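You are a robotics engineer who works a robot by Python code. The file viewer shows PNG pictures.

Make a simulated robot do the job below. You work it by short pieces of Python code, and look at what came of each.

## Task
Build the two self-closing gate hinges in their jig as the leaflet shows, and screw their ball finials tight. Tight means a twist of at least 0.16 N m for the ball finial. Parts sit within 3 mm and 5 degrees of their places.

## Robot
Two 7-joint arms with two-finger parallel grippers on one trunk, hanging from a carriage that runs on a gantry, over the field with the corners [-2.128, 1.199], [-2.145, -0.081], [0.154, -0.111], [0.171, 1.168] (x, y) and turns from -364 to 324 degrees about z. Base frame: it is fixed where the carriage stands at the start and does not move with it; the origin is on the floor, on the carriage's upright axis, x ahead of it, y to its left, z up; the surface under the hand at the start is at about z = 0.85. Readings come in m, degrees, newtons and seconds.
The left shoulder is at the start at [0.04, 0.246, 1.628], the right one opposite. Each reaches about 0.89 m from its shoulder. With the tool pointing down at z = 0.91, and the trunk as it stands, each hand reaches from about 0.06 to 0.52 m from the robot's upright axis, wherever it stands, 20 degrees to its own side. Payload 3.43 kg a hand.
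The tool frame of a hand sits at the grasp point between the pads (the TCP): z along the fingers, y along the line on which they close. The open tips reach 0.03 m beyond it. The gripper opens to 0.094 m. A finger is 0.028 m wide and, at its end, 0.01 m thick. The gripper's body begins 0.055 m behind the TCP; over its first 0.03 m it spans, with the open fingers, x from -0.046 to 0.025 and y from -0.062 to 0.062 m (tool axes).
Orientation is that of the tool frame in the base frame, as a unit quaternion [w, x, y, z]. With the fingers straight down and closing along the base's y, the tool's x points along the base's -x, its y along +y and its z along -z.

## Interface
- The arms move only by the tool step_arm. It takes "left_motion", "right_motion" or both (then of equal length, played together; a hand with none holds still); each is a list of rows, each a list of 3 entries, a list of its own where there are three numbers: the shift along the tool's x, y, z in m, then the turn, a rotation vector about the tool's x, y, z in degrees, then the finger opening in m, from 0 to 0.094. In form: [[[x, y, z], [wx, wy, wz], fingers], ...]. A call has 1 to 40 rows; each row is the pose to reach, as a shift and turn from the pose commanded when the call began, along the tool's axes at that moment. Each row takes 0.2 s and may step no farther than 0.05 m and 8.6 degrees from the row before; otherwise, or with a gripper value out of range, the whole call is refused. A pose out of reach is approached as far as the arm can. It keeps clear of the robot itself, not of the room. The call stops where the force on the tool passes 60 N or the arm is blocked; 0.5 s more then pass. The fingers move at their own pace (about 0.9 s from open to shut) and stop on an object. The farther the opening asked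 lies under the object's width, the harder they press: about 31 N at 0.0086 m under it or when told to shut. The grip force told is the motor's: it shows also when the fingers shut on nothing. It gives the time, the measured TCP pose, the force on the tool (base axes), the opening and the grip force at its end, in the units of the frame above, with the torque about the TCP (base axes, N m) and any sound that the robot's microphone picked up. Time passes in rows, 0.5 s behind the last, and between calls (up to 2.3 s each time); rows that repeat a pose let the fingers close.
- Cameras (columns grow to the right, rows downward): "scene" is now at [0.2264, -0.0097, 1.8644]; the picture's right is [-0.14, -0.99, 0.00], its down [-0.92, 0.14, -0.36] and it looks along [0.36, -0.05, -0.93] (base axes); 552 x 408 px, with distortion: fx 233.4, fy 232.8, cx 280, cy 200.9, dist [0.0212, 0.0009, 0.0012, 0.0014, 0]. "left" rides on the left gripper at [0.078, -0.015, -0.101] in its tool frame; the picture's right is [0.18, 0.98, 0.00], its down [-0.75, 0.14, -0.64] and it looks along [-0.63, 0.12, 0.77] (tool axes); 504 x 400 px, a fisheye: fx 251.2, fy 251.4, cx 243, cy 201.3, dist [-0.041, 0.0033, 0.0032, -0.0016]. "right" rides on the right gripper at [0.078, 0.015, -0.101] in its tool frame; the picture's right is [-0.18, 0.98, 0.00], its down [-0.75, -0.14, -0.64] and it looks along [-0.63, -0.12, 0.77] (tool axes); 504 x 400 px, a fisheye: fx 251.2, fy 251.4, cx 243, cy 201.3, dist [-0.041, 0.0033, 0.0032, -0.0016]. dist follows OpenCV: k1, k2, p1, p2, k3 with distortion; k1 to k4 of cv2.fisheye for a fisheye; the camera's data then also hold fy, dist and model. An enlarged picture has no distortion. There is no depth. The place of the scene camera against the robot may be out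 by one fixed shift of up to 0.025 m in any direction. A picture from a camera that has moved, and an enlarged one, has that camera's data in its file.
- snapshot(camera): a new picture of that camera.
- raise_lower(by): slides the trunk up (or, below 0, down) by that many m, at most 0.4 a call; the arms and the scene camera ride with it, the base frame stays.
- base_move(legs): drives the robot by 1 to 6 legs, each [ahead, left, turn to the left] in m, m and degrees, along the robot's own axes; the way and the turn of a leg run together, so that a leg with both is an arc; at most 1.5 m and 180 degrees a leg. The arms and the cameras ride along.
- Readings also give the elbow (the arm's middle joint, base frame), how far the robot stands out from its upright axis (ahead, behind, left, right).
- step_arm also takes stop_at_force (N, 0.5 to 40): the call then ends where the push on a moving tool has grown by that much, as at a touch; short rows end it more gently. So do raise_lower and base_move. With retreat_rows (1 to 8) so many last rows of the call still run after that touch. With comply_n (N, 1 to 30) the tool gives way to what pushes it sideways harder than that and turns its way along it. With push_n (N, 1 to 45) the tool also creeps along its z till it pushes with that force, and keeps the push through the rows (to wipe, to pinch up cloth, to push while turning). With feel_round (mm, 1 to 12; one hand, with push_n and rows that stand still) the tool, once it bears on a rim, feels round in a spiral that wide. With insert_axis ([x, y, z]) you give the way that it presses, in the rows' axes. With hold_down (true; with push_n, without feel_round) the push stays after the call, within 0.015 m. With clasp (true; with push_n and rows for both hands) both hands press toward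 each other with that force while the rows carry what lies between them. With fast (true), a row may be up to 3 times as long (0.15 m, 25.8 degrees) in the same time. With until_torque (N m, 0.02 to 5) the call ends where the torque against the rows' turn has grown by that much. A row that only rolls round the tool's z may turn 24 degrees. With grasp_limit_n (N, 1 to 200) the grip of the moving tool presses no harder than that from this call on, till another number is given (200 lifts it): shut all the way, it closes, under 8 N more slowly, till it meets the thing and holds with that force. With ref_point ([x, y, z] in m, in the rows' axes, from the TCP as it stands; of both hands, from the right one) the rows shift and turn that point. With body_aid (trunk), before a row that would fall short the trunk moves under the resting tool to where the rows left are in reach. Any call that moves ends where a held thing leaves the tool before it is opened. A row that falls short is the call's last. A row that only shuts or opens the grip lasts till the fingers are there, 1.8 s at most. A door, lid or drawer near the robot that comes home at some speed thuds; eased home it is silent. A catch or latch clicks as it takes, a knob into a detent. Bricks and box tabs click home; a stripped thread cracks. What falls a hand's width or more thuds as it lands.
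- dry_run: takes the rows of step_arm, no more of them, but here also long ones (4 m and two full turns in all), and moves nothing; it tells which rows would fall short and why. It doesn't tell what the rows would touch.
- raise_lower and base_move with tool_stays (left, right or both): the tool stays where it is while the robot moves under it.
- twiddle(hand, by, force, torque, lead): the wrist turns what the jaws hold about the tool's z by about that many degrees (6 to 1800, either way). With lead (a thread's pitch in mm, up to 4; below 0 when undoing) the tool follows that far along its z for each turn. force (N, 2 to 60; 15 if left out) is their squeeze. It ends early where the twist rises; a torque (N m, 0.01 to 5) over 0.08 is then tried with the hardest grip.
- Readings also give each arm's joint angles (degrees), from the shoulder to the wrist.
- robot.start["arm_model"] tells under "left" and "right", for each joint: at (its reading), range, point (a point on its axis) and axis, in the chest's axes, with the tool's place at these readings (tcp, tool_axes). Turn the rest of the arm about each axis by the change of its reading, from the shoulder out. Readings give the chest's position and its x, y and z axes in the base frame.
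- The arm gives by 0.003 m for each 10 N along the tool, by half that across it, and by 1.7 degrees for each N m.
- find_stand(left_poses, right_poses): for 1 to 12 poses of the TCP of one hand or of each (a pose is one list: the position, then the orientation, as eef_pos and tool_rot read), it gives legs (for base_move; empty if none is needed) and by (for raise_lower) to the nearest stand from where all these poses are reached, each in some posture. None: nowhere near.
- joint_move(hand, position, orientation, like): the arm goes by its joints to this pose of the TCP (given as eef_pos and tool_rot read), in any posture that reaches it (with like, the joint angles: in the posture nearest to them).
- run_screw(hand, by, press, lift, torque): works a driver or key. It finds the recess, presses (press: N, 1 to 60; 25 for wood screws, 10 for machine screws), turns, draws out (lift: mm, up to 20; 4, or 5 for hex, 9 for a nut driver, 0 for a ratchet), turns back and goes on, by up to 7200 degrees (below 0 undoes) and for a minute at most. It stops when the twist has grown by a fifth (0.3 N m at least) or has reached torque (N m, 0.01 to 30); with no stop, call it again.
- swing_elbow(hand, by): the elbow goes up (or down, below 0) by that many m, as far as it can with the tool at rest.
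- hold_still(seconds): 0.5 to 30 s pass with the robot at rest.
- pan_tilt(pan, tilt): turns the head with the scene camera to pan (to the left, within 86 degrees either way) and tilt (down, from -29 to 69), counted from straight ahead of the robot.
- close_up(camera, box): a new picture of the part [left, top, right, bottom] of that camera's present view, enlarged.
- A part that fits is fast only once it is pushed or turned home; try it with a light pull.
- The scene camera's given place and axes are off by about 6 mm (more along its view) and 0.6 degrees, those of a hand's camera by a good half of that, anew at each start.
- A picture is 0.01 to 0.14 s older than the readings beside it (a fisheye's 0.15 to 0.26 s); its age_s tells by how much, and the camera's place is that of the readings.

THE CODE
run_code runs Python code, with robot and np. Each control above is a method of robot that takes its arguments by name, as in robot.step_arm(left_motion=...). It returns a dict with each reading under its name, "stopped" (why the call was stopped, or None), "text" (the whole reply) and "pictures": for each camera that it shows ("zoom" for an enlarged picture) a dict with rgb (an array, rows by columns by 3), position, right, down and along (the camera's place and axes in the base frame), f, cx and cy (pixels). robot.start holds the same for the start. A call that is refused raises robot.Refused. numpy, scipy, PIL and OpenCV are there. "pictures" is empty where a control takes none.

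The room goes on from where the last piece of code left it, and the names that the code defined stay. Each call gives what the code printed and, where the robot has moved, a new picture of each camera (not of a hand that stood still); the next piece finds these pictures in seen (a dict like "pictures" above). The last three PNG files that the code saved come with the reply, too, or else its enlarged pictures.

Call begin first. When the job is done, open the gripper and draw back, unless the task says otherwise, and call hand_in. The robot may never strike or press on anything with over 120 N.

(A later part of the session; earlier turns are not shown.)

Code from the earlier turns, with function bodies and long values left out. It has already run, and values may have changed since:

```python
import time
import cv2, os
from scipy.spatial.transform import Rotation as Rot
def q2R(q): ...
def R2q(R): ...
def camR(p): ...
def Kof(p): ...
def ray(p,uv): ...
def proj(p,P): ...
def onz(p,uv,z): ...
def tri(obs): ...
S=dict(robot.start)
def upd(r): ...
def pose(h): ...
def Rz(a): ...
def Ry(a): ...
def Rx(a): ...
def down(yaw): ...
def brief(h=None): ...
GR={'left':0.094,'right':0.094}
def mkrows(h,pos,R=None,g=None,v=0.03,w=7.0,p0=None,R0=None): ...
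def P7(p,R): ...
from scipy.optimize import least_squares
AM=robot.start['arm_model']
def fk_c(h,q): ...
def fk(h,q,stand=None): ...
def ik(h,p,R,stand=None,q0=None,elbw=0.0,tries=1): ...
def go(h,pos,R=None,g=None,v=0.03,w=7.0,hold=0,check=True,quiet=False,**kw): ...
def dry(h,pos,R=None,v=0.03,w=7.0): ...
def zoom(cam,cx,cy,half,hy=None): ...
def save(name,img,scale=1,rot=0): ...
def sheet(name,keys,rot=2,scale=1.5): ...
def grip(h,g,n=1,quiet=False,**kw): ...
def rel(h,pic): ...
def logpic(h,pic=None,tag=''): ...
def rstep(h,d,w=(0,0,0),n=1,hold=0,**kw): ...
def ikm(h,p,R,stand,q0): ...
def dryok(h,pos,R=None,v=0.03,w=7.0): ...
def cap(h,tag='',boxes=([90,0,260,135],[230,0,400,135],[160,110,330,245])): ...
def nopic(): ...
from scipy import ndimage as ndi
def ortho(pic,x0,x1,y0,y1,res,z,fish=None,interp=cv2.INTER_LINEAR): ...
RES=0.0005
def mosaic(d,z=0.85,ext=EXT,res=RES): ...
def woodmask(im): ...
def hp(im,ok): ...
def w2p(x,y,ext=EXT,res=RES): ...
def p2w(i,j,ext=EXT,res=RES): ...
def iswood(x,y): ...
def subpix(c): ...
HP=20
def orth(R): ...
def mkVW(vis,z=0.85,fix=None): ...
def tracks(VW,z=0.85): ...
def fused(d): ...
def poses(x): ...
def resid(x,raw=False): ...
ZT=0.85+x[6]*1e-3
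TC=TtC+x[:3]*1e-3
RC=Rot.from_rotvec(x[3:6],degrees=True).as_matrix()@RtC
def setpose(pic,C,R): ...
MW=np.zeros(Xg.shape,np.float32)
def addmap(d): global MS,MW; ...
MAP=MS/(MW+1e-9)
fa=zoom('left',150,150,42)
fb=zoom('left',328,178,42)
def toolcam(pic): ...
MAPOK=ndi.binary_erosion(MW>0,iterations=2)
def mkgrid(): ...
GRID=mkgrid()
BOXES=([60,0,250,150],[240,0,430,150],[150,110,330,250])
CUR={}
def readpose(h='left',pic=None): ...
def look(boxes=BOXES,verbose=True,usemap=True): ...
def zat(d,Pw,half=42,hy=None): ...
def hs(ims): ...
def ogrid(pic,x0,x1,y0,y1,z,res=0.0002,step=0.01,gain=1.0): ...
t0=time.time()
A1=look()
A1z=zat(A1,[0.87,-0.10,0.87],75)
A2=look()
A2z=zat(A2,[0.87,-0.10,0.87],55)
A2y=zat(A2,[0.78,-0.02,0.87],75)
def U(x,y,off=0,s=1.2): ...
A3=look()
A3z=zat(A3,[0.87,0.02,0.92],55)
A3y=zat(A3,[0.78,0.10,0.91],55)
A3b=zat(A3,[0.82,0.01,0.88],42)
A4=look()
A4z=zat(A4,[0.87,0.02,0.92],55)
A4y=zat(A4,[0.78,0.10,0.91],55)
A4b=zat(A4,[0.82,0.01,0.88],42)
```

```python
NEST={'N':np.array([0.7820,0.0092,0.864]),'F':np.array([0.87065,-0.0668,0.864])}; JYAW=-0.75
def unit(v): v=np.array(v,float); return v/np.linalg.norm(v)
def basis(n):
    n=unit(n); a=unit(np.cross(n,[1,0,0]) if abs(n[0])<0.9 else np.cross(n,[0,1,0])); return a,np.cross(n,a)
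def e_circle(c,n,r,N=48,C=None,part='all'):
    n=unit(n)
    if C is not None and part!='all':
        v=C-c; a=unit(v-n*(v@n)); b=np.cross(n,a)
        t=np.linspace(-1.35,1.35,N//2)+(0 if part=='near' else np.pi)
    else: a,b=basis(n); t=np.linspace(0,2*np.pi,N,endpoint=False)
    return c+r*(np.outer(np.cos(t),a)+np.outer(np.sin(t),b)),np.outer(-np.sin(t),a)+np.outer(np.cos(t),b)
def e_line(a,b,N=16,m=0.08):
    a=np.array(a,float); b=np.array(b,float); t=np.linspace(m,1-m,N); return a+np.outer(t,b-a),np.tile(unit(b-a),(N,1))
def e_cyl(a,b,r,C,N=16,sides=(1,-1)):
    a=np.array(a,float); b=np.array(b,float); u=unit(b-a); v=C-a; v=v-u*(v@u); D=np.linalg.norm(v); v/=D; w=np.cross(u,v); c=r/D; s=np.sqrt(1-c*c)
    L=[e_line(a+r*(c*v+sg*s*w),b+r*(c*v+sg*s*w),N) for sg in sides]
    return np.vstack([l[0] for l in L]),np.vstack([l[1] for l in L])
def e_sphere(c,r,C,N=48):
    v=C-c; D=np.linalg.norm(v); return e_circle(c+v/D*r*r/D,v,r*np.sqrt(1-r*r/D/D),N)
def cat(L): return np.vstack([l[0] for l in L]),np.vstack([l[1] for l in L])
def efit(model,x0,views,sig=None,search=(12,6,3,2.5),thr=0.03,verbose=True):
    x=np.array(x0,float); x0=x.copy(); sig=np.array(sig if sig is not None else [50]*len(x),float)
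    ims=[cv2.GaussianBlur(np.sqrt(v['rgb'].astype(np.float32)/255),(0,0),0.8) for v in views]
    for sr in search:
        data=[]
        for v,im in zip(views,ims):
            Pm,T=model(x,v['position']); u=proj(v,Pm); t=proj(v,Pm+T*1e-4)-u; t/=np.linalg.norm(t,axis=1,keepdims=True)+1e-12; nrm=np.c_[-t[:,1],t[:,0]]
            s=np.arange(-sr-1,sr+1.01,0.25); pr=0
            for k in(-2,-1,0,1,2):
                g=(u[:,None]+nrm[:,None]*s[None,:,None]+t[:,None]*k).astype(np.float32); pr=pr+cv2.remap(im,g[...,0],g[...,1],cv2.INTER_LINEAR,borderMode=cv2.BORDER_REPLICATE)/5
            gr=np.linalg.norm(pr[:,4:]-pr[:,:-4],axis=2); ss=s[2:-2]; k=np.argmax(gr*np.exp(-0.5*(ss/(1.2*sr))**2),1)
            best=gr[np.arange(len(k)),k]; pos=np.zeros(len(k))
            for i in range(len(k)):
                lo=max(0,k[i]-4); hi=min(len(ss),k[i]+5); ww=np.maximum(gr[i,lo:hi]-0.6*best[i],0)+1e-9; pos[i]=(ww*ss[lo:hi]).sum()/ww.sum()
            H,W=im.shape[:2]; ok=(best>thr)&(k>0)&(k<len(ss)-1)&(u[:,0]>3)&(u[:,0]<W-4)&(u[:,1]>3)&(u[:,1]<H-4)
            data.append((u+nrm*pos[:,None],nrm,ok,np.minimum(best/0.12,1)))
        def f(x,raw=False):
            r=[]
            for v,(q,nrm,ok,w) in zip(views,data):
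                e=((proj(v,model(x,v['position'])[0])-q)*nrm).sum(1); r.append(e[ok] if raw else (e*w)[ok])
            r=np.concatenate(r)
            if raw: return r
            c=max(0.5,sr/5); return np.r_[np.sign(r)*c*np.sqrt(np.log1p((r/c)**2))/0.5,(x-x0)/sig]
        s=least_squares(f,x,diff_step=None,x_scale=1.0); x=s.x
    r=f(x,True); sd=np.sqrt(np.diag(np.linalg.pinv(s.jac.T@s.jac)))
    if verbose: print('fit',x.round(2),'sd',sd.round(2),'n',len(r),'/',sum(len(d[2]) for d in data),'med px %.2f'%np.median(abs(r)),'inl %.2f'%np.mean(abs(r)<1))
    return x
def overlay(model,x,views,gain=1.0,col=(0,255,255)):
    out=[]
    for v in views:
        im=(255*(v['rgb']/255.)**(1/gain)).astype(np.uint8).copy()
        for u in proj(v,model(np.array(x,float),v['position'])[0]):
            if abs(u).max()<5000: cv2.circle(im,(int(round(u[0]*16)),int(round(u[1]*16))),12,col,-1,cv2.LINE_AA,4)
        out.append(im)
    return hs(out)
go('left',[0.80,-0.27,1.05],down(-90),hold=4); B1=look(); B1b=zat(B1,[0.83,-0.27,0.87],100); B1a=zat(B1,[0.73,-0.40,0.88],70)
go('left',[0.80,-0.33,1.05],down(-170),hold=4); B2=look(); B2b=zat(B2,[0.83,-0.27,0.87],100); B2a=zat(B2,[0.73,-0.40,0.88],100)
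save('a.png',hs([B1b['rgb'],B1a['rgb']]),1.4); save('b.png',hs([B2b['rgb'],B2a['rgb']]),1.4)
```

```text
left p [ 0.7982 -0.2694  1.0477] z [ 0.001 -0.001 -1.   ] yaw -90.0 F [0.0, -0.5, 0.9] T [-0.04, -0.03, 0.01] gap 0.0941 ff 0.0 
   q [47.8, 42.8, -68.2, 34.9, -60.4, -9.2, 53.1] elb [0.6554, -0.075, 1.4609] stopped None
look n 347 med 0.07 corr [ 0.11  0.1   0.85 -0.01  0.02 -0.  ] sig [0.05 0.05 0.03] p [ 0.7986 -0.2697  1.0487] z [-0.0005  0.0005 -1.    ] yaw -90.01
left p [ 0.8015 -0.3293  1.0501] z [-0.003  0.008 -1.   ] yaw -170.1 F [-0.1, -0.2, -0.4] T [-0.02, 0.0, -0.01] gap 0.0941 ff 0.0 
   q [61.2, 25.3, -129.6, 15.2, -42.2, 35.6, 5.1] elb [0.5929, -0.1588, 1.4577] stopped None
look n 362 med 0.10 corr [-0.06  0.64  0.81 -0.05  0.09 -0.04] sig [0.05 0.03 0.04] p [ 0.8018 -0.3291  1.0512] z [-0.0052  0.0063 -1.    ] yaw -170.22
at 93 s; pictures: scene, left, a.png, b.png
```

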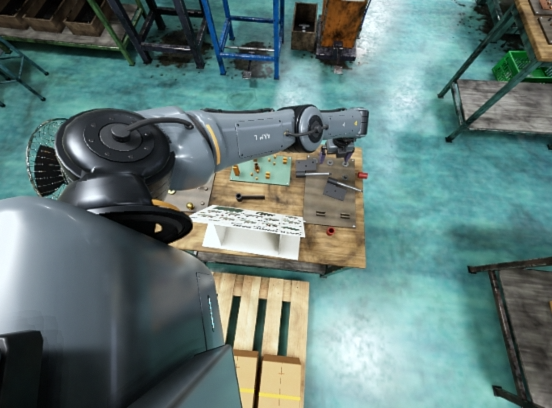

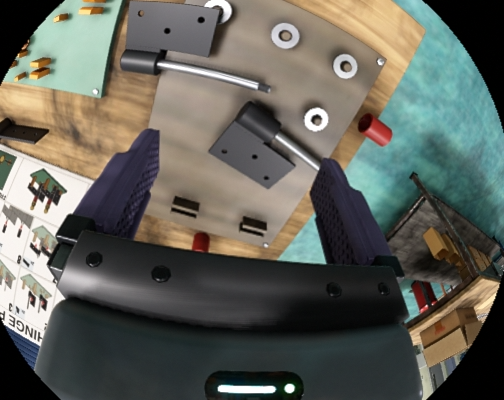

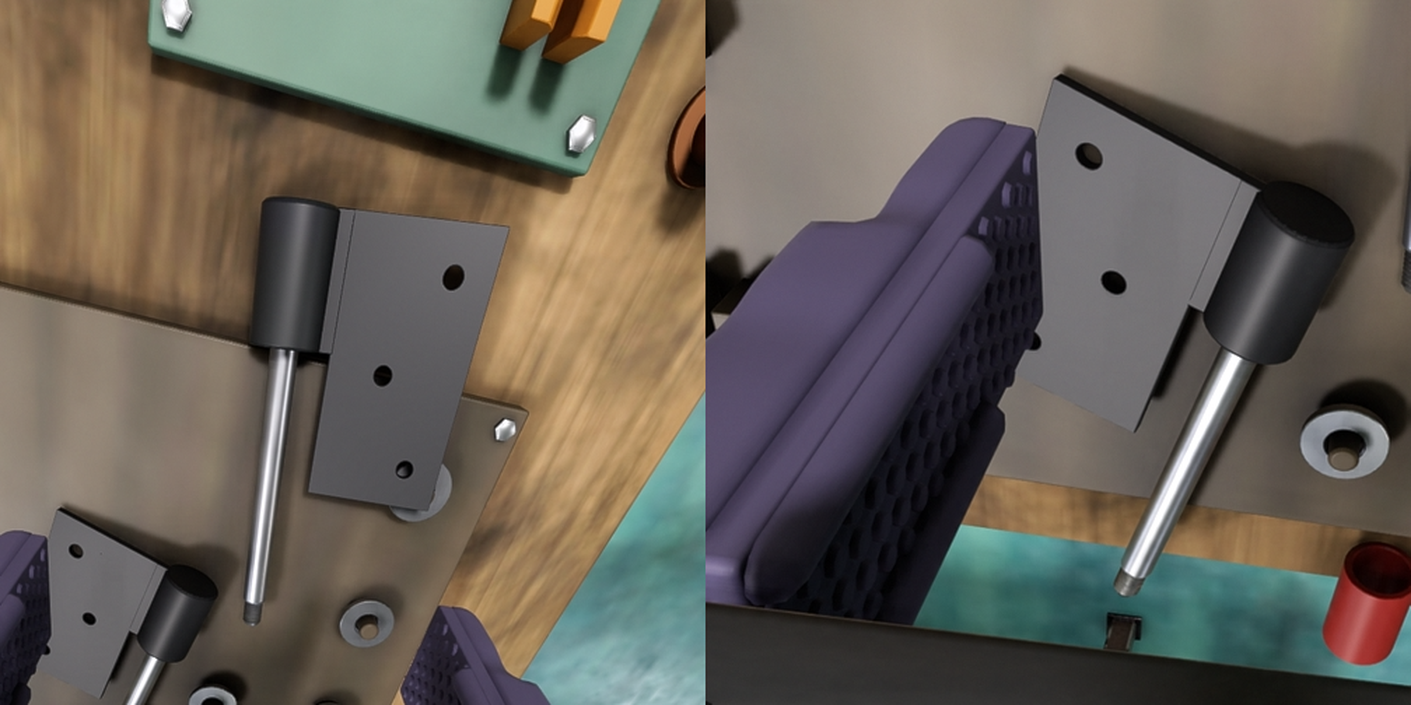

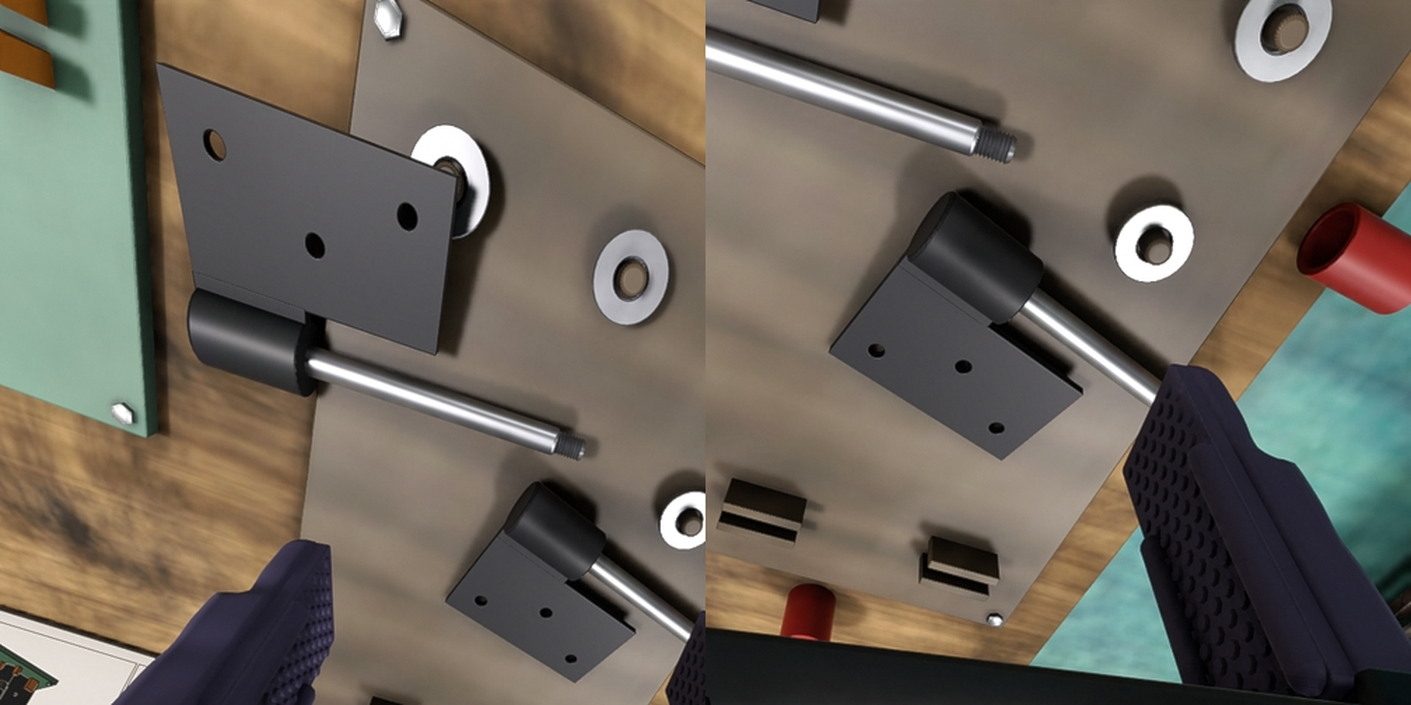

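```python
def T2(v1,a,o1,v2,b,o2,s=1.4):
    X,r=tri([(v1,U(*a,o1,s)),(v2,U(*b,o2,s))]); return X*1e3,r
cB={}
for n,a,b in [('outer_bot',(509,227),(157,63)),('outer_top',(428,511),(455,177)),('inner_top',(309,492),(436,353)),('tip',(252,622),(584,450)),('tray corner',(528,411),(378,-20)),('washer2',(366,622),(631,277)),('peg2',(369,626),(631,280))]:
    cB[n],r_=T2(B1b,a,0,B2b,b,0); print(n,cB[n],r_)
cA={}
for n,a,b in [('outer_bot',(1054,79),(829,352)),('inner_top',(1136,431),(1083,392)),('hole1',(1089,156),(877,350)),('hole2',(1113,283),(963,366)),('washer',(1345,444),(1154,243))]:
    cA[n],r_=T2(B1a,a,705.6,B2a,b,705.6); print(n,cA[n],r_)
print(np.linalg.norm(cB['outer_bot']-cB['outer_top']),np.linalg.norm(cB['inner_top']-cB['outer_top']))
```

```text
outer_bot [ 876.551  -176.4797  882.4204] [0.16 0.16]
outer_top [ 884.3679 -274.8387  890.5812] [0.13 0.13]
inner_top [ 831.1319 -280.3416  878.5482] [0.05 0.05]
tip [ 818.2681 -354.801   877.4045] [0.16 0.16]
tray corner [ 922.6637 -233.4701  858.2897] [1.61 1.61]
washer2 [ 882.1421 -346.7214  870.7198] [0.04 0.04]
peg2 [ 881.6942 -345.6974  877.3666] [0.72 0.72]
outer_bot [ 712.5592 -315.2883  868.2952] [0.02 0.02]
inner_top [ 737.7336 -425.5145  876.4299] [0.13 0.13]
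hole1 [ 721.9456 -334.5392  870.1812] [0.05 0.05]
hole2 [ 729.6254 -371.6845  873.94  ] [0.26 0.26]
washer [ 805.8885 -419.7975  874.6127] [0.05 0.05]
99.0060551347634 54.85569834971526
at 93 s; pictures: none, as the robot has not moved
```

```python
LD=np.array([14,42,6,165,177,5,20,75,99,2.5])
def leafframe(x,R0): return np.array(x[:3])*1e-3, Rot.from_rotvec(x[3:6],degrees=True).as_matrix()@R0
def leaf_edges(o,R,D,C,parts='kptb'):
    rk,hk,rp,Ls,Lt,rt,u0,u1,hp_,t=np.array(D)*1e-3; u,v,w=R.T; L=[]
    sg=np.sign((C-o)@v); F=o+v*t*sg
    if 'k' in parts: L.append(e_cyl(o,o+w*hk,rk,C,10))
    if 'p' in parts: L.append(e_cyl(o+w*(hk+0.012),o+w*Ls,rp,C,24))
    if 't' in parts:
        L.append(e_cyl(o+w*Ls,o+w*(Lt-0.001),rt,C,4))
        a=unit((C-o)-w*((C-o)@w)); b=np.cross(w,a); tt=np.linspace(-.8,.8,5)
        L.append((o+w*Ls+rp*(np.outer(np.cos(tt),a)+np.outer(np.sin(tt),b)),np.outer(-np.sin(tt),a)+np.outer(np.cos(tt),b)))
        s2=-1 if (C-o-w*Lt)@w>0 else 1
        L.append((o+w*Lt+(rt-0.001)*(np.outer(s2*np.cos(tt),a)+np.outer(np.sin(tt),b)),np.outer(-s2*np.sin(tt),a)+np.outer(np.cos(tt),b)))
    if 'b' in parts:
        L+=[e_line(F+u*u0,F+u*u1,10),e_line(F+u*u1,F+u*u1+w*hp_,14),e_line(F+u*u0+w*hp_,F+u*u1+w*hp_,10),e_line(F+u*u0+w*(hk+0.004),F+u*u0+w*hp_,8)]
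    return cat(L)
wB=unit(cB['outer_top']-cB['outer_bot']); uB=unit(cB['outer_top']-cB['inner_top']); uB=unit(uB-wB*(uB@wB)); RB0=np.c_[uB,np.cross(wB,uB),wB]
vv=RB0[:,1]*np.sign(RB0[2,1]); oB=cB['outer_bot']-uB*75-vv*2.5
print(oB,RB0,(cB['tip']-oB)@RB0)
LD[4]=((cB['tip']-oB)@RB0)[2]; LD[3]=LD[4]-12
mB=lambda x,C: leaf_edges(*leafframe(x,RB0),x[6:],C)
xB=efit(mB,np.r_[oB,0,0,0,LD],[B1b,B2b],sig=[5]*6+[2,0.01,1,3,3,1,3,3,3,0.1],search=(6,4,3,2))
save('a.png',overlay(mB,xB,[B1b,B2b]),1.4)
```

```text
[ 804.3007 -183.7908  863.5076] [[ 0.9709 -0.2262  0.079 ]
 [ 0.0954  0.0627 -0.9935]
 [ 0.2198  0.9721  0.0824]] [  0.3016  -0.3689 172.1408]
fit [ 804.09 -183.54  868.13    0.59    3.52   -0.     14.29   42.      3.08  158.45  169.94    4.71   18.69   74.62   99.27    2.49] sd [0.07 0.1  0.43 0.18 0.42 0.05 0.09 0.01 0.04 0.18 0.2  0.14 0.11 0.13 0.13 0.1 ] n 254 / 256 med px 0.29 inl 0.81
at 93 s; pictures: a.png
```

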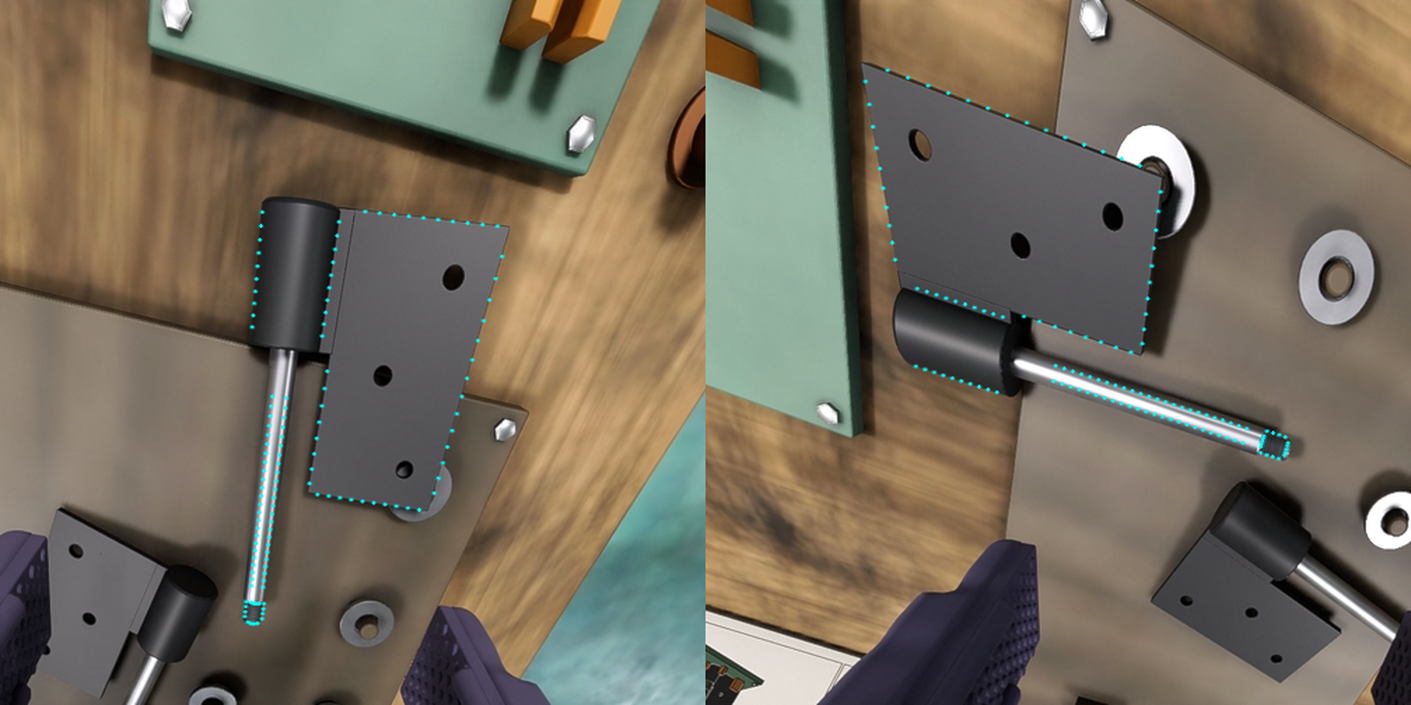

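```python
x0=xB.copy(); x0[8]=6; x0[2]=866.5; x0[4]=1.5;x0[7]=42
xB=efit(mB,x0,[B1b,B2b],sig=[5]*6+[2,0.01,0.02,3,3,1,3,3,3,0.1],search=(3,2,2,1.5))
LD=xB[6:].copy()
oBw,RBw=leafframe(xB,RB0); print(oBw,RBw,'tip',oBw+RBw[:,2]*0.17)
# leaf A from three plate points
def kabsch(A,B):
    A=np.array(A,float);B=np.array(B,float); a=A.mean(0); b=B.mean(0); u,s,vt=np.linalg.svd((B-b).T@(A-a)); R=u@np.diag([1,1,np.linalg.det(u@vt)])@vt; return b-R@a,R
h1,_=T2(B1b,(454,277),0,B2b,(215,145),0); h2,_=T2(B1b,(383,376),0,B2b,(315,245),0)
h1=(h1-oBw*1e3)@RBw; h2=(h2-oBw*1e3)@RBw; print(h1,h2)
fl=np.array([1,-1,1])
oA,RA0=kabsch([[74.6,-2.5,0],[18.7,-2.5,99.3],h1*fl,h2*fl],[cA['outer_bot'],cA['inner_top'],cA['hole1'],cA['hole2']]); print(oA,RA0)
mA=lambda x,C: leaf_edges(*leafframe(x,RA0),LD,C)
xA=efit(mA,np.r_[oA,0,0,0],[B1a,B2a],sig=[5]*6,search=(4,3,2,2))
oAw,RAw=leafframe(xA,RA0); print(oAw,RAw,'tip',oAw+RAw[:,2]*0.17)
save('a.png',np.vstack([overlay(mB,xB,[B1b,B2b]),overlay(mA,xA,[B1a,B2a])]),1.1)
```

```text
fit [ 803.93 -183.39  866.85    0.99    1.98   -0.14   14.54   42.      5.99  158.4   170.47    4.74   19.25   75.35   99.25    2.52] sd [0.06 0.1  0.42 0.17 0.41 0.04 0.08 0.01 0.02 0.19 0.21 0.13 0.13 0.13 0.12 0.1 ] n 227 / 256 med px 0.22 inl 0.77
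[ 0.8039 -0.1834  0.8669] [[ 0.9782 -0.1923  0.0791]
 [ 0.0895  0.0463 -0.9949]
 [ 0.1876  0.9803  0.0625]] tip [ 0.8174 -0.3525  0.8775]
[60.1177  1.7446 15.4723] [42.2654  2.3087 49.5773]
[ 781.9422 -335.5654  886.7373] [[-0.9206  0.2891 -0.2625]
 [ 0.2724 -0.0062 -0.9622]
 [-0.2798 -0.9573 -0.0731]]
fit [ 783.31 -335.76  878.28   -2.61    6.97   -0.68] sd [0.06 0.09 0.23 0.1  0.16 0.04] n 209 / 256 med px 0.15 inl 0.91
[ 0.7833 -0.3358  0.8783] [[-0.9453  0.1706 -0.2781]
 [ 0.273  -0.0531 -0.9605]
 [-0.1786 -0.9839  0.0036]] tip [ 0.736  -0.4991  0.8789]
at 93 s; pictures: a.png
```

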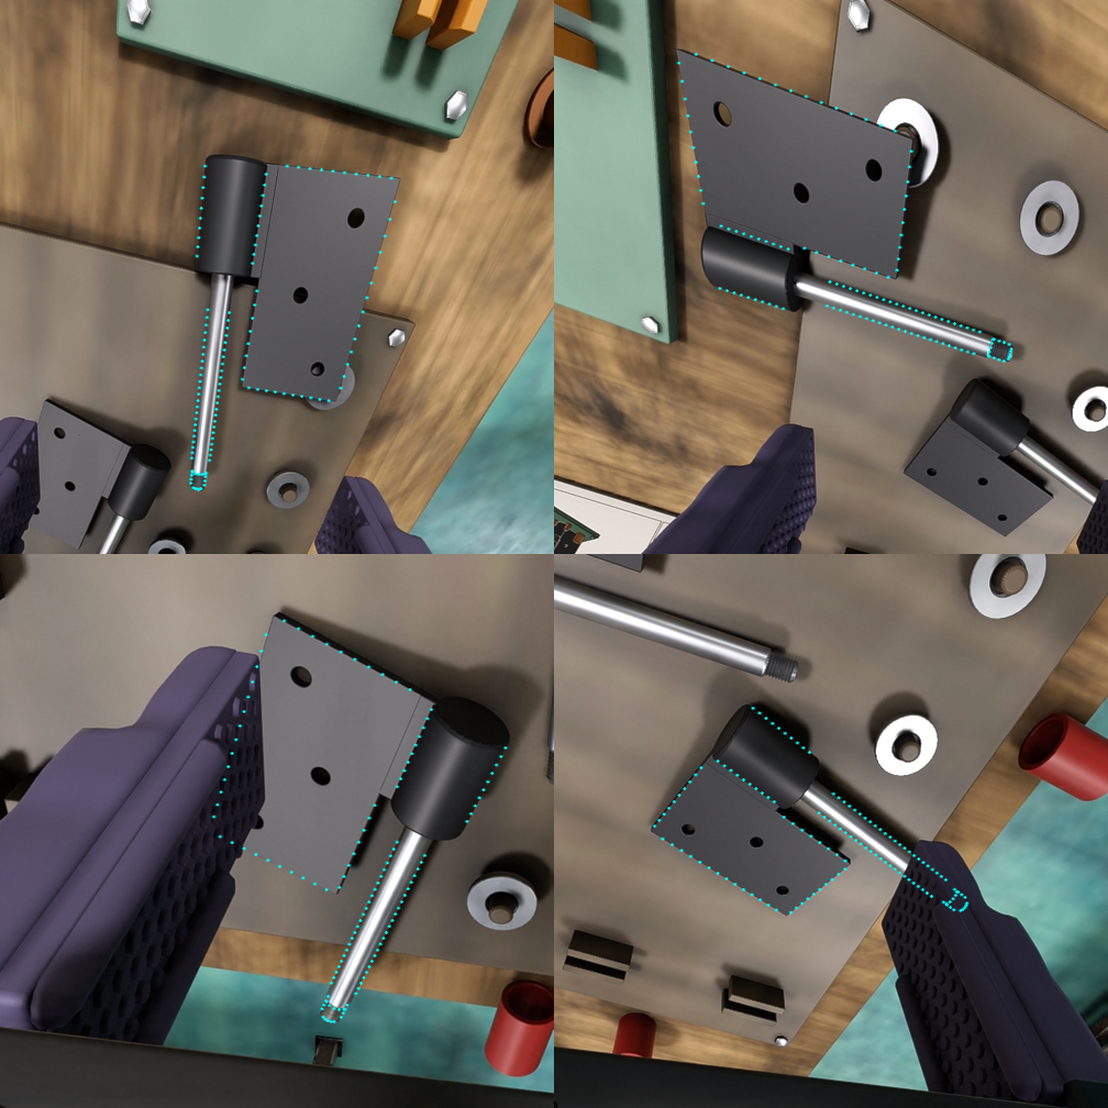

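```python
def grasp_leaf(o,R,tilt,wg=0.128,depth=0.0115):
    # fingers close along the level line across the pin; camera on the knuckle side
    w=R[:,2]; yv=unit(np.cross([0,0,1],w)); up=np.cross(w,yv); a=np.radians(tilt)
    z=-up*np.cos(a)-w*np.sin(a); xx=-w*np.cos(a)+up*np.sin(a); y=np.cross(z,xx); Rt=np.c_[xx,y,z]
    corner=np.array([-0.014,0,0.028])   # lowest corner of the pad
    # middle of the chord that the pin draws on the pad
    l1=depth/np.tan(a) if tilt>0 else 0.028; l1=min(l1,0.028*np.cos(a)+0.0); l2=depth*np.tan(a)
    cw=o+w*(wg+(l1-l2)/2)-up*depth
    return cw-Rt@corner,Rt
Rfin=Rz(JYAW)@np.c_[[0,-1,0],[1,0,0],[0,0,1.]]
def placed(o,R,pg,Rg,of,Rf): 
    D=Rf@R.T; return of+D@(pg-o),D@Rg
def best_ik(h,p,R,st,n=6):
    out=[]
    for q0 in ([50,60,-80,70,-50,0,60],[30,10,10,60,0,-80,0],[50,60,-80,70,-50,0,-90],[30,10,10,60,0,-80,100],[30,10,10,60,0,-80,-100],[50,60,-80,70,50,0,0]):
        q,e,el=ikm(h,p,R,st,np.array(q0,float)); rg=np.array(AM[h]['range']); m=np.min(np.minimum(q-rg[:,0],rg[:,1]-q))
        out.append((e>0.05,-m if e<=0.05 else e,q,el))
    out.sort(key=lambda t:t[:2]); o=out[0]
    return ('FAIL %.1f'%o[1]) if o[0] else 'm%d %s elb %s'%(-o[1],o[2].round(0).astype(int),o[3].round(2))
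for tilt in(35,45):
    gA=grasp_leaf(oAw,RAw,tilt); gB=grasp_leaf(oBw,RBw,tilt)
    pA=placed(oAw,RAw,*gA,NEST['F'],Rfin); pB=placed(oBw,RBw,*gB,NEST['N'],Rfin)
    print(tilt,gA[0],gA[1][:,2],pA[0],pA[1][:,2],pB[0],pB[1][:,2])
    for h,st in(('left',(0.155,-0.105,-90,1.40)),('left',(0.155,-0.105,-90,1.5)),('right',(0.155,-0.105,45,1.42))):
        print(h,st)
        for n,g in(('gA',gA),('gB',gB),('pA',pA),('pB',pB)): print('   ',n,best_ik(h,*g,st))
```

```text
35 [ 0.7453 -0.4671  0.8982] [ 0.1587  0.5481 -0.8212] [ 0.8515 -0.0631  1.0008] [ 0.804  -0.1568 -0.5736] [0.8011 0.0053 1.0008] [-0.8025  0.1645 -0.5736]
left (0.155, -0.105, -90, 1.4)
    gA m7 [  70   39 -134   36  -77   25   74] elb [ 0.6  -0.4   1.29]
    gB m10 [  63   67 -116   54  -73   16   83] elb [ 0.7  -0.28  1.32]
    pA m16 [ -19   97 -104  110   67  -60  138] elb [ 0.74 -0.14  1.41]
    pB m28 [-19  88 -83  54 -43  86 -60] elb [ 0.74 -0.13  1.36]
left (0.155, -0.105, -90, 1.5)
    gA m26 [ 27  28   5  29 -12 -89 -28] elb [ 0.56 -0.31  1.25]
    gB m28 [ 10  36  33  33 -45 -87   1] elb [ 0.61 -0.22  1.24]
    pA m26 [-26  83 -89  95  53 -61 145] elb [ 0.73 -0.11  1.43]
    pB m24 [-17  71 -89  35  -2  90 -22] elb [ 0.71 -0.11  1.37]
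right (0.155, -0.105, 45, 1.42)
    gA m44 [ -12   87  -81   68   39   32 -102] elb [ 0.59 -0.49  1.37]
    gB m32 [  29   82  -86   68  -14   37 -139] elb [ 0.62 -0.46  1.35]
    pA m36 [ 20  49 -54  94  47 -79  60] elb [ 0.6  -0.35  1.2 ]
    pB FAIL 0.4
45 [ 0.745  -0.4682  0.897 ] [ 0.1959  0.6768 -0.7097] [ 0.8528 -0.0633  1.0019] [ 0.694  -0.1354 -0.7071] [0.7998 0.0055 1.0019] [-0.6927  0.142  -0.7071]
left (0.155, -0.105, -90, 1.4)
    gA m11 [  43   34    4   14  -68 -102   21] elb [ 0.59 -0.36  1.22]
    gB m8 [  63   51 -137   36  -76   37   79] elb [ 0.65 -0.34  1.27]
    pA m20 [ -12  105 -108  113   49  -47  151] elb [ 0.74 -0.15  1.46]
    pB m36 [ -11   95 -111   67   40   69    6] elb [ 0.74 -0.13  1.4 ]
left (0.155, -0.105, -90, 1.5)
    gA FAIL 1.2
    gB m22 [ 17  34  22  26  -2 -92 -34] elb [ 0.6  -0.25  1.25]
    pA m14 [-20  90 -94  98  41 -51 157] elb [ 0.74 -0.13  1.47]
    pB m38 [-27  80 -85  50  26  73   0] elb [ 0.73 -0.11  1.42]
right (0.155, -0.105, 45, 1.42)
    gA m29 [-23  77 -70  54  54  39 -93] elb [ 0.56 -0.5   1.32]
    gB m42 [  26   79  -90   61    5   48 -129] elb [ 0.62 -0.45  1.33]
    pA m36 [ 19  51 -32  95 -40 -78 126] elb [ 0.61 -0.36  1.21]
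    pB m1 [  61   15   18    7   47 -114  167] elb [ 0.64 -0.11  1.29]
at 93 s; pictures: none, as the robot has not moved
```

```python
def here():
    if CUR.get('t')==S['time']: return CUR['p'],CUR['R']
    return readpose('left')[1]
_look=look
def look(*a,**k):
    d=_look(*a,**k); CUR['t']=S['time']; return d
def status(tag=''):
    print(tag,'F',S['left_contact_force'],'T',S['left_torque'],'gap',S['left_finger_gap'],'ff',S['left_finger_force'],'p',S['left_eef_pos'],'q',np.round(S['left_joint angles']).astype(int).tolist(),'stop',S['stopped'])
    extra=[l for l in S['text'].split('\n') if not l.startswith(('time','left_','right_','trunk travel','robot x','stands out','chest','head pan','at '))]
    if extra: print('   !!',extra)
def mv(p,R=None,g=None,v=0.03,w=7.0,hold=3,dry=None,quiet=False,**kw):
    p0,R0=here()
    if g is not None: GR['left']=g
    rows=mkrows('left',p,R,GR['left'],v,w,p0,R0)
    if dry or (dry is None and (np.linalg.norm(np.array(p)-p0)>0.04 or len(rows)>4)):
        t=robot.dry_run(left_motion=rows[:40])['text']
        if not t.startswith('every row is in reach'): raise RuntimeError('DRY '+t)
    rows=rows+[rows[-1]]*min(hold,40-len(rows)); assert len(rows)<=40,len(rows)
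    r=upd(robot.step_arm(left_motion=rows,**kw))
    if not quiet or r['stopped']: status('mv')
    if r['stopped'] and not any(k in kw for k in('stop_at_force','until_torque','feel_round')): raise RuntimeError('stopped '+str(r['stopped']))
    return r
def shift(d,**kw):
    p0,R0=here(); return mv(p0+np.array(d,float),R0,**kw)
def servo(p,R,tol=0.0004,atol=0.15,n=3,verbose=False,**kw):
    for i in range(n+1):
        if CUR.get('t')!=S['time']: d=look(verbose=verbose)
        e=np.array(p)-CUR['p']; a=np.linalg.norm(Rot.from_matrix(CUR['R'].T@R).as_rotvec(degrees=True))
        if (np.linalg.norm(e)<tol and a<atol) or i==n: break
        mv(p,R,quiet=True,**kw)
    print('servo err',(e*1e3).round(2),'ang %.2f'%a,'n',CUR['n'],'it',i); return dict(CUR)
def gr(g,n=1,**kw):
    r=grip('left',g,n,quiet=True,**kw); status('grip'); return r
def m_rings(spec,cyl=()):
    # upright part: x=[x,y,z,...]; spec lists (height, radius, part) as functions of x
    def m(x,C):
        c=np.array([x[0],x[1],x[2]])*1e-3; n=np.array([0,0,1.]); L=[]
        for s in spec:
            h,r,part=s(x); L.append(e_circle(c+n*h*1e-3,n,r*1e-3,48,C,part))
        for s in cyl:
            h0,h1,r=s(x); L.append(e_cyl(c+n*h0*1e-3,c+n*h1*1e-3,r*1e-3,C,10))
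        return cat(L)
    return m
mb=m_rings([lambda x:(0,x[3],'all'),lambda x:(x[5],x[4],'near')],[lambda x:(-25,-2,x[3])])
xb=efit(mb,[819.6,9.1,908.8,9,14,-42],[A3b,A4b,A2y],search=(6,3,2))
save('a.png',overlay(mb,xb,[A3b,A4b,A2y]))
```

```text
fit [819.63   8.71 908.79   8.77  14.52 -42.86] sd [0.02 0.03 0.07 0.01 0.03 0.14] n 276 / 276 med px 0.36 inl 0.86
at 93 s; pictures: a.png
```

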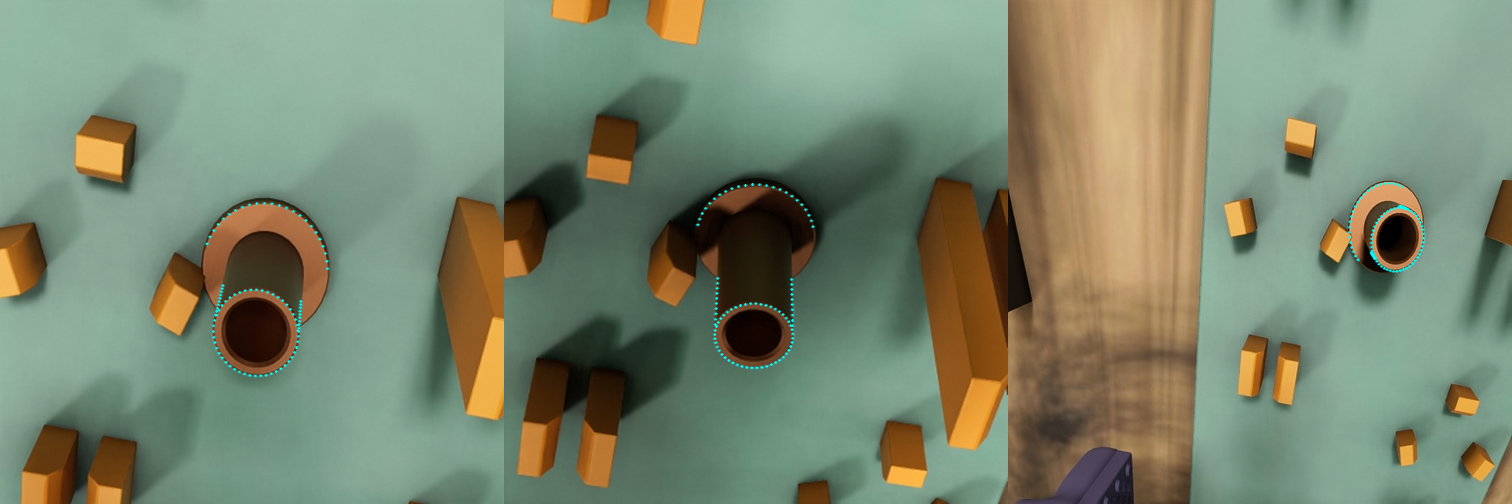

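```python
def drive(x,y,hd,**kw):
    x0,y0,h0=S['robot x, y, heading']; d=Rz(h0)[:2,:2].T@np.array([x-x0,y-y0]); legs=[]
    if np.linalg.norm(d)>0.004: legs.append([float(d[0]),float(d[1]),0.0])
    if abs(hd-h0)>1: legs.append([0.0,0.0,float(hd-h0)])
    if not legs: return
    r=upd(robot.base_move(legs=legs,**kw)); print('stand',S['robot x, y, heading'],S['chest position']); status('drive'); return r
def trunk(z,**kw):
    r=upd(robot.raise_lower(by=float(z-S['chest position'][2]),**kw)); print('chest',S['chest position']); status('trunk'); return r
mv([0.78,-0.05,1.25],down(-140))
drive(0.152,-0.09,-82)
trunk(1.50)
brief()
```

```text
mv F [-0.7, 0.3, 0.3] T [-0.02, 0.02, 0.02] gap 0.0941 ff 0.1 p [0.7785, -0.0493, 1.2486] q [73, 101, -97, 107, -66, -4, 25] stop None
   !! ["left joints allow a turn about the tool's z of: [190.0, -150.0]"]
stand [0.153, -0.0906, -82.0] [0.1512, -0.0902, 1.6286]
drive F [-0.4, -0.3, 0.9] T [0.03, -0.02, 0.0] gap 0.0941 ff 0.0 p [0.7612, -0.2784, 1.2484] q [73, 100, -97, 107, -66, -4, 25] stop None
chest [0.1525, -0.0892, 1.5001]
trunk F [0.2, 0.2, 0.0] T [0.02, 0.01, -0.03] gap 0.0941 ff 0.1 p [0.7627, -0.2771, 1.1199] q [73, 101, -98, 107, -66, -4, 25] stop None
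left p [ 0.7627 -0.2771  1.1199] z [ 0.004 -0.007 -1.   ] yaw -152.8 F [0.2, 0.2, 0.0] T [0.02, 0.01, -0.03] gap 0.0941 ff 0.1 
   q [73.1, 100.6, -97.5, 107.0, -65.5, -4.0, 24.7] elb [0.7315, -0.0195, 1.5027] stopped None
right p [-0.1383 -0.6171  1.0383] z [-0.001 -0.002 -1.   ] yaw -82.3 F [-0.2, -0.1, -0.2] T [0.01, 0.01, 0.03] gap 0.0939 ff 0.1 
   q [12.3, 9.4, 0.8, 89.5, 37.3, -105.1, -39.2] elb [-0.1294, -0.2676, 1.1806] stopped None
at 100 s; pictures: scene, right, left
```

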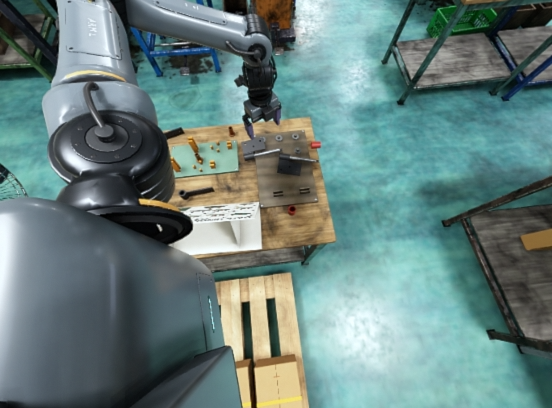

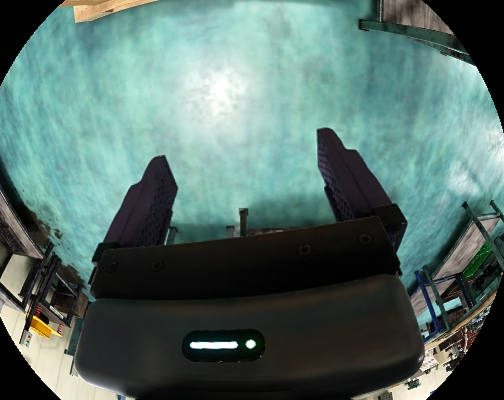

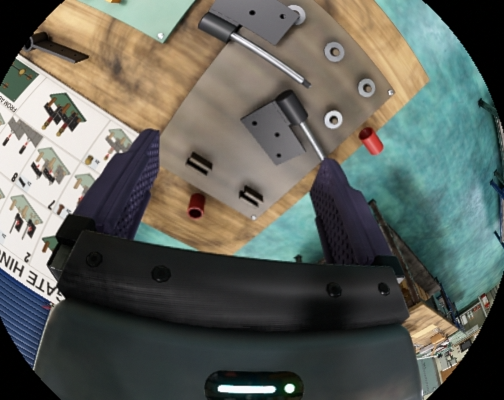

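```python
def status(tag=''):
    print(tag,'F',S['left_contact_force'],'T',S['left_torque'],'gap',S['left_finger_gap'],'ff',S['left_finger_force'],'p',S['left_eef_pos'],'q',np.round(S['left_joint angles']).astype(int).tolist(),'stop',S['stopped'])
    extra=[l for l in S['text'].split('\n') if l.strip() and not l.startswith(('time','left_','right_','trunk travel','robot x','stands out','chest','head pan','at ','left joints allow'))]
    if extra: print('   !!',extra)
upd(robot.pan_tilt(pan=85,tilt=66))
bp=np.array([0.8196,0.0087,0.9088])
mv([bp[0],bp[1],1.05],down(180),g=0.04)
mv([bp[0],bp[1],0.96],down(180))
d=servo([bp[0],bp[1],0.96],down(180),verbose=True)
z=zat(d,bp,50); xb2=efit(mb,xb,[z],sig=[5,5,0.05,.01,.01,.01],search=(6,3,2)); save('a.png',overlay(mb,xb2,[z]))
```

```text
mv F [0.1, -0.4, -0.1] T [-0.01, -0.01, -0.02] gap 0.0404 ff 0.1 p [0.8195, 0.0092, 1.0497] q [62, 122, -124, 98, -31, 8, -32] stop None
mv F [-0.8, 0.7, -0.7] T [0.01, 0.01, 0.0] gap 0.0404 ff 0.0 p [0.8195, 0.008, 0.9596] q [62, 100, -148, 86, -4, 9, -17] stop None
look n 188 med 0.07 corr [-0.35 -0.62  0.44 -0.    0.02 -0.01] sig [0.04 0.04 0.02] p [0.8202 0.0069 0.9603] z [ 0.006   0.0031 -1.    ] yaw -179.99
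look n 182 med 0.07 corr [ 0.36 -0.82  0.57  0.08 -0.06  0.04] sig [0.04 0.04 0.02] p [0.8194 0.0085 0.9604] z [-0.0026  0.0039 -1.    ] yaw -179.99
look n 186 med 0.07 corr [-0.8  -0.58 -0.01  0.03  0.01 -0.  ] sig [0.04 0.04 0.02] p [0.8193 0.0099 0.9604] z [-0.0021 -0.0044 -1.    ] yaw -179.97
look n 187 med 0.07 corr [-0.2  -0.56  1.42  0.08 -0.01  0.04] sig [0.04 0.04 0.02] p [0.8201 0.0086 0.9604] z [ 0.0065  0.0047 -1.    ] yaw -180.00
servo err [-0.5   0.06 -0.39] ang 0.46 n 187 it 3
fit [819.07   9.06 908.79   8.77  14.52 -42.86] sd [0.04 0.02 0.05 0.01 0.01 0.01] n 92 / 92 med px 0.88 inl 0.53
at 109 s; pictures: scene, left, a.png
```

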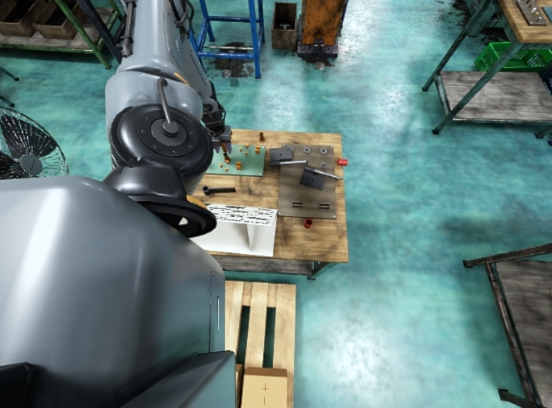

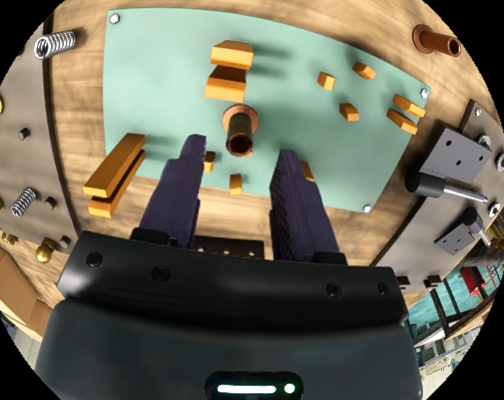

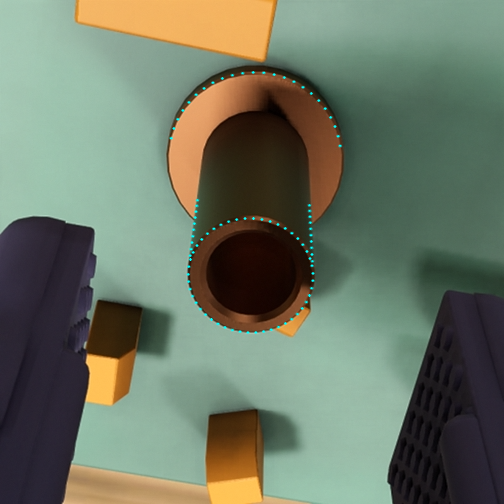

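```python
CMD={}
def resetcmd():
    p,R=here(); CMD['p']=p.copy(); CMD['R']=R.copy()
def blend(k=0.25):
    p,R=here(); CMD['p']=CMD['p']+k*(p-CMD['p']); CMD['R']=CMD['R']@Rot.from_rotvec(k*Rot.from_matrix(CMD['R'].T@R).as_rotvec()).as_matrix()
def play(poses,g=None,hold=3,dry=False,quiet=False,**kw):
    if g is not None: GR['left']=g
    p0,R0=CMD['p'],CMD['R']
    rows=[[(R0.T@(np.array(p)-p0)).tolist(),Rot.from_matrix(R0.T@R).as_rotvec(degrees=True).tolist(),float(GR['left'])] for p,R in poses]
    assert len(rows)<=40,len(rows)
    if dry:
        t=robot.dry_run(left_motion=rows)['text']
        if not t.startswith('every row is in reach'): raise RuntimeError('DRY '+t)
    rows=rows+[rows[-1]]*min(hold,40-len(rows))
    r=upd(robot.step_arm(left_motion=rows,**kw))
    if r['stopped'] or any(k in kw for k in('push_n','comply_n')): resetcmd()
    else: CMD['p']=np.array(poses[-1][0],float); CMD['R']=poses[-1][1]
    if not quiet or r['stopped']: status('mv')
    if r['stopped'] and not any(k in kw for k in('stop_at_force','until_torque','feel_round')): raise RuntimeError('stopped '+str(r['stopped']))
    return r
def interp(p0,R0,p,R,v=0.03,w=7.0):
    rv=Rot.from_matrix(R0.T@R).as_rotvec(degrees=True); d=np.array(p,float)-p0
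    n=int(max(1,np.ceil(np.linalg.norm(d)/v),np.ceil(np.linalg.norm(rv)/w)))
    return [(p0+d*i/n,R0@Rot.from_rotvec(rv*i/n,degrees=True).as_matrix()) for i in range(1,n+1)]
def mv(p,R=None,g=None,v=0.03,w=7.0,dry=None,bl=None,**kw):
    far=np.linalg.norm(np.array(p)-CMD['p'])>0.06
    if bl or (bl is None and far): blend(0.35)
    if R is None: R=CMD['R']
    ps=interp(CMD['p'],CMD['R'],p,R,v,w)
    if dry is None: dry=far or np.linalg.norm(Rot.from_matrix(CMD['R'].T@R).as_rotvec(degrees=True))>15
    return play(ps,g=g,dry=dry,**kw)
def shift(d,**kw): return mv(CMD['p']+np.array(d,float),CMD['R'],bl=False,**kw)
def tilt(R): return np.degrees(np.arccos(-R[2,2]))
def servo(p,pt=(0,0,0.02),tol=0.00035,n=3,gain=0.9,verbose=False,usez=True):
    # bring the tool point pt to the world point p
    for i in range(n+1):
        if CUR.get('t')!=S['time']: look(verbose=verbose)
        e=np.array(p)-(CUR['p']+CUR['R']@np.array(pt))
        if not usez: e[2]=0
        print('  err',(e*1e3).round(2),'z',CUR['R'][:,2].round(4),'n',CUR['n'])
        if np.linalg.norm(e[:2])<tol and abs(e[2])<2*tol or i==n: break
        shift(e*gain,quiet=True,hold=2)
    return dict(CUR)
resetcmd(); CMD['R']=CMD['R']@Rot.from_rotvec(0.5*Rot.from_matrix(CMD['R'].T@down(180)).as_rotvec()).as_matrix()
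mv([bp[0],bp[1],0.945],down(180))
d=servo([bp[0],bp[1],0.925]); 
d=servo([bp[0]+0.001,bp[1],0.925]); d=servo([bp[0],bp[1]-0.001,0.925]); d=servo([bp[0],bp[1],0.925]); nopic()
```

```text
mv F [0.2, -0.7, -0.3] T [0.01, 0.01, 0.0] gap 0.0404 ff 0.1 p [0.8177, 0.009, 0.9443] q [52, 93, -148, 82, 6, 10, -10] stop None
  err [ 0.31 -0.21 -0.07] z [-0.0027 -0.0045 -1.    ] n 175
  err [ 0.4   0.12 -0.07] z [-0.0021 -0.0047 -1.    ] n 173
  err [ 0.38  0.12 -0.08] z [-0.0019 -0.0047 -1.    ] n 175
  err [-0.72  1.06 -0.09] z [-0.0021 -0.0046 -1.    ] n 178
  err [ 0.28  1.06 -0.09] z [-0.0021 -0.0046 -1.    ] n 178
  err [ 0.47 -0.23  0.01] z [-0.0022 -0.0048 -1.    ] n 177
  err [ 0.46 -0.26  0.03] z [-0.0022 -0.0047 -1.    ] n 177
  err [-0.74 -0.24 -0.02] z [-0.0019 -0.0048 -1.    ] n 177
  err [-1.74 -1.24 -0.02] z [-0.0019 -0.0048 -1.    ] n 177
  err [ 0.5  -0.1   0.14] z [-0.0023 -0.0043 -1.    ] n 175
  err [0.12 0.27 0.09] z [-0.0021 -0.0047 -1.    ] n 178
  err [0.12 1.27 0.09] z [-0.0021 -0.0047 -1.    ] n 178
  err [-0.93 -0.14 -1.  ] z [-0.0019 -0.0042 -1.    ] n 176
  err [0.34 0.42 0.26] z [-0.0023 -0.0048 -1.    ] n 173
  err [0.14 0.13 0.35] z [-0.0019 -0.0054 -1.    ] n 174
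at 118 s; pictures: scene, left, z.png
```

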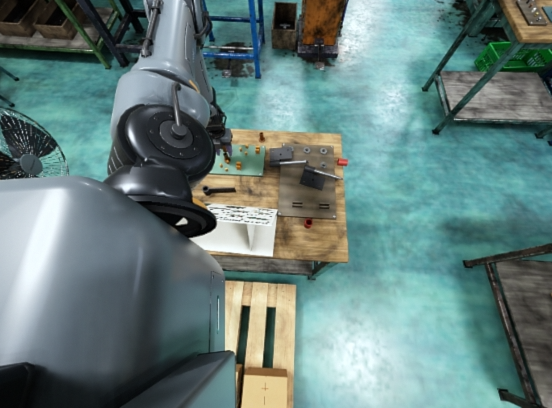

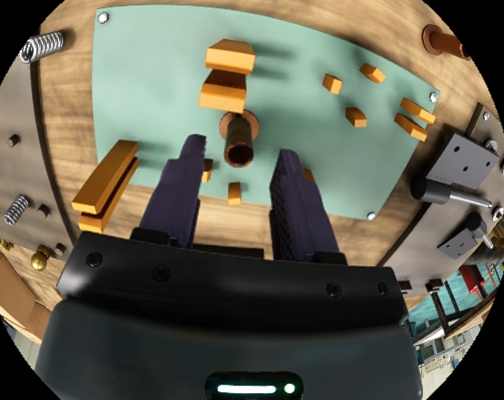

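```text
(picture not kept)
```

```python
shift([0,0,-0.030],v=0.005,stop_at_force=6)
d=look()
gr(0.0,grasp_limit_n=15)
shift([0,0,0.03],v=0.006)
d=look(); z=zat(d,d['p']+d['R']@[0,0,0.03],60); save('a.png',z['rgb'])
```

```text
mv F [-0.2, -1.1, 0.1] T [0.0, 0.01, -0.03] gap 0.0404 ff 0.1 p [0.8207, 0.0102, 0.9144] q [34, 85, -138, 76, 14, 9, -2] stop None
look n 142 med 0.07 corr [-0.07 -0.9   0.14  0.01  0.1   0.02] sig [0.03 0.04 0.02] p [0.8207 0.0086 0.9145] z [-0.0026 -0.0044 -1.    ] yaw -179.97
grip F [-0.5, 0.1, 0.6] T [-0.01, 0.01, -0.02] gap 0.0173 ff 14.7 p [0.8202, 0.0101, 0.9145] q [34, 85, -138, 76, 14, 9, -2] stop None
mv F [0.4, 0.0, -0.5] T [-0.04, -0.01, 0.0] gap 0.0172 ff 14.7 p [0.8177, 0.0096, 0.9438] q [38, 92, -135, 82, 8, 10, -8] stop None
look n 163 med 0.06 corr [ 0.4  -0.1   0.28 -0.01  0.   -0.02] sig [0.04 0.04 0.02] p [0.8192 0.0089 0.944 ] z [-0.0015 -0.0044 -1.    ] yaw -179.96
at 124 s; pictures: scene, left, a.png
```

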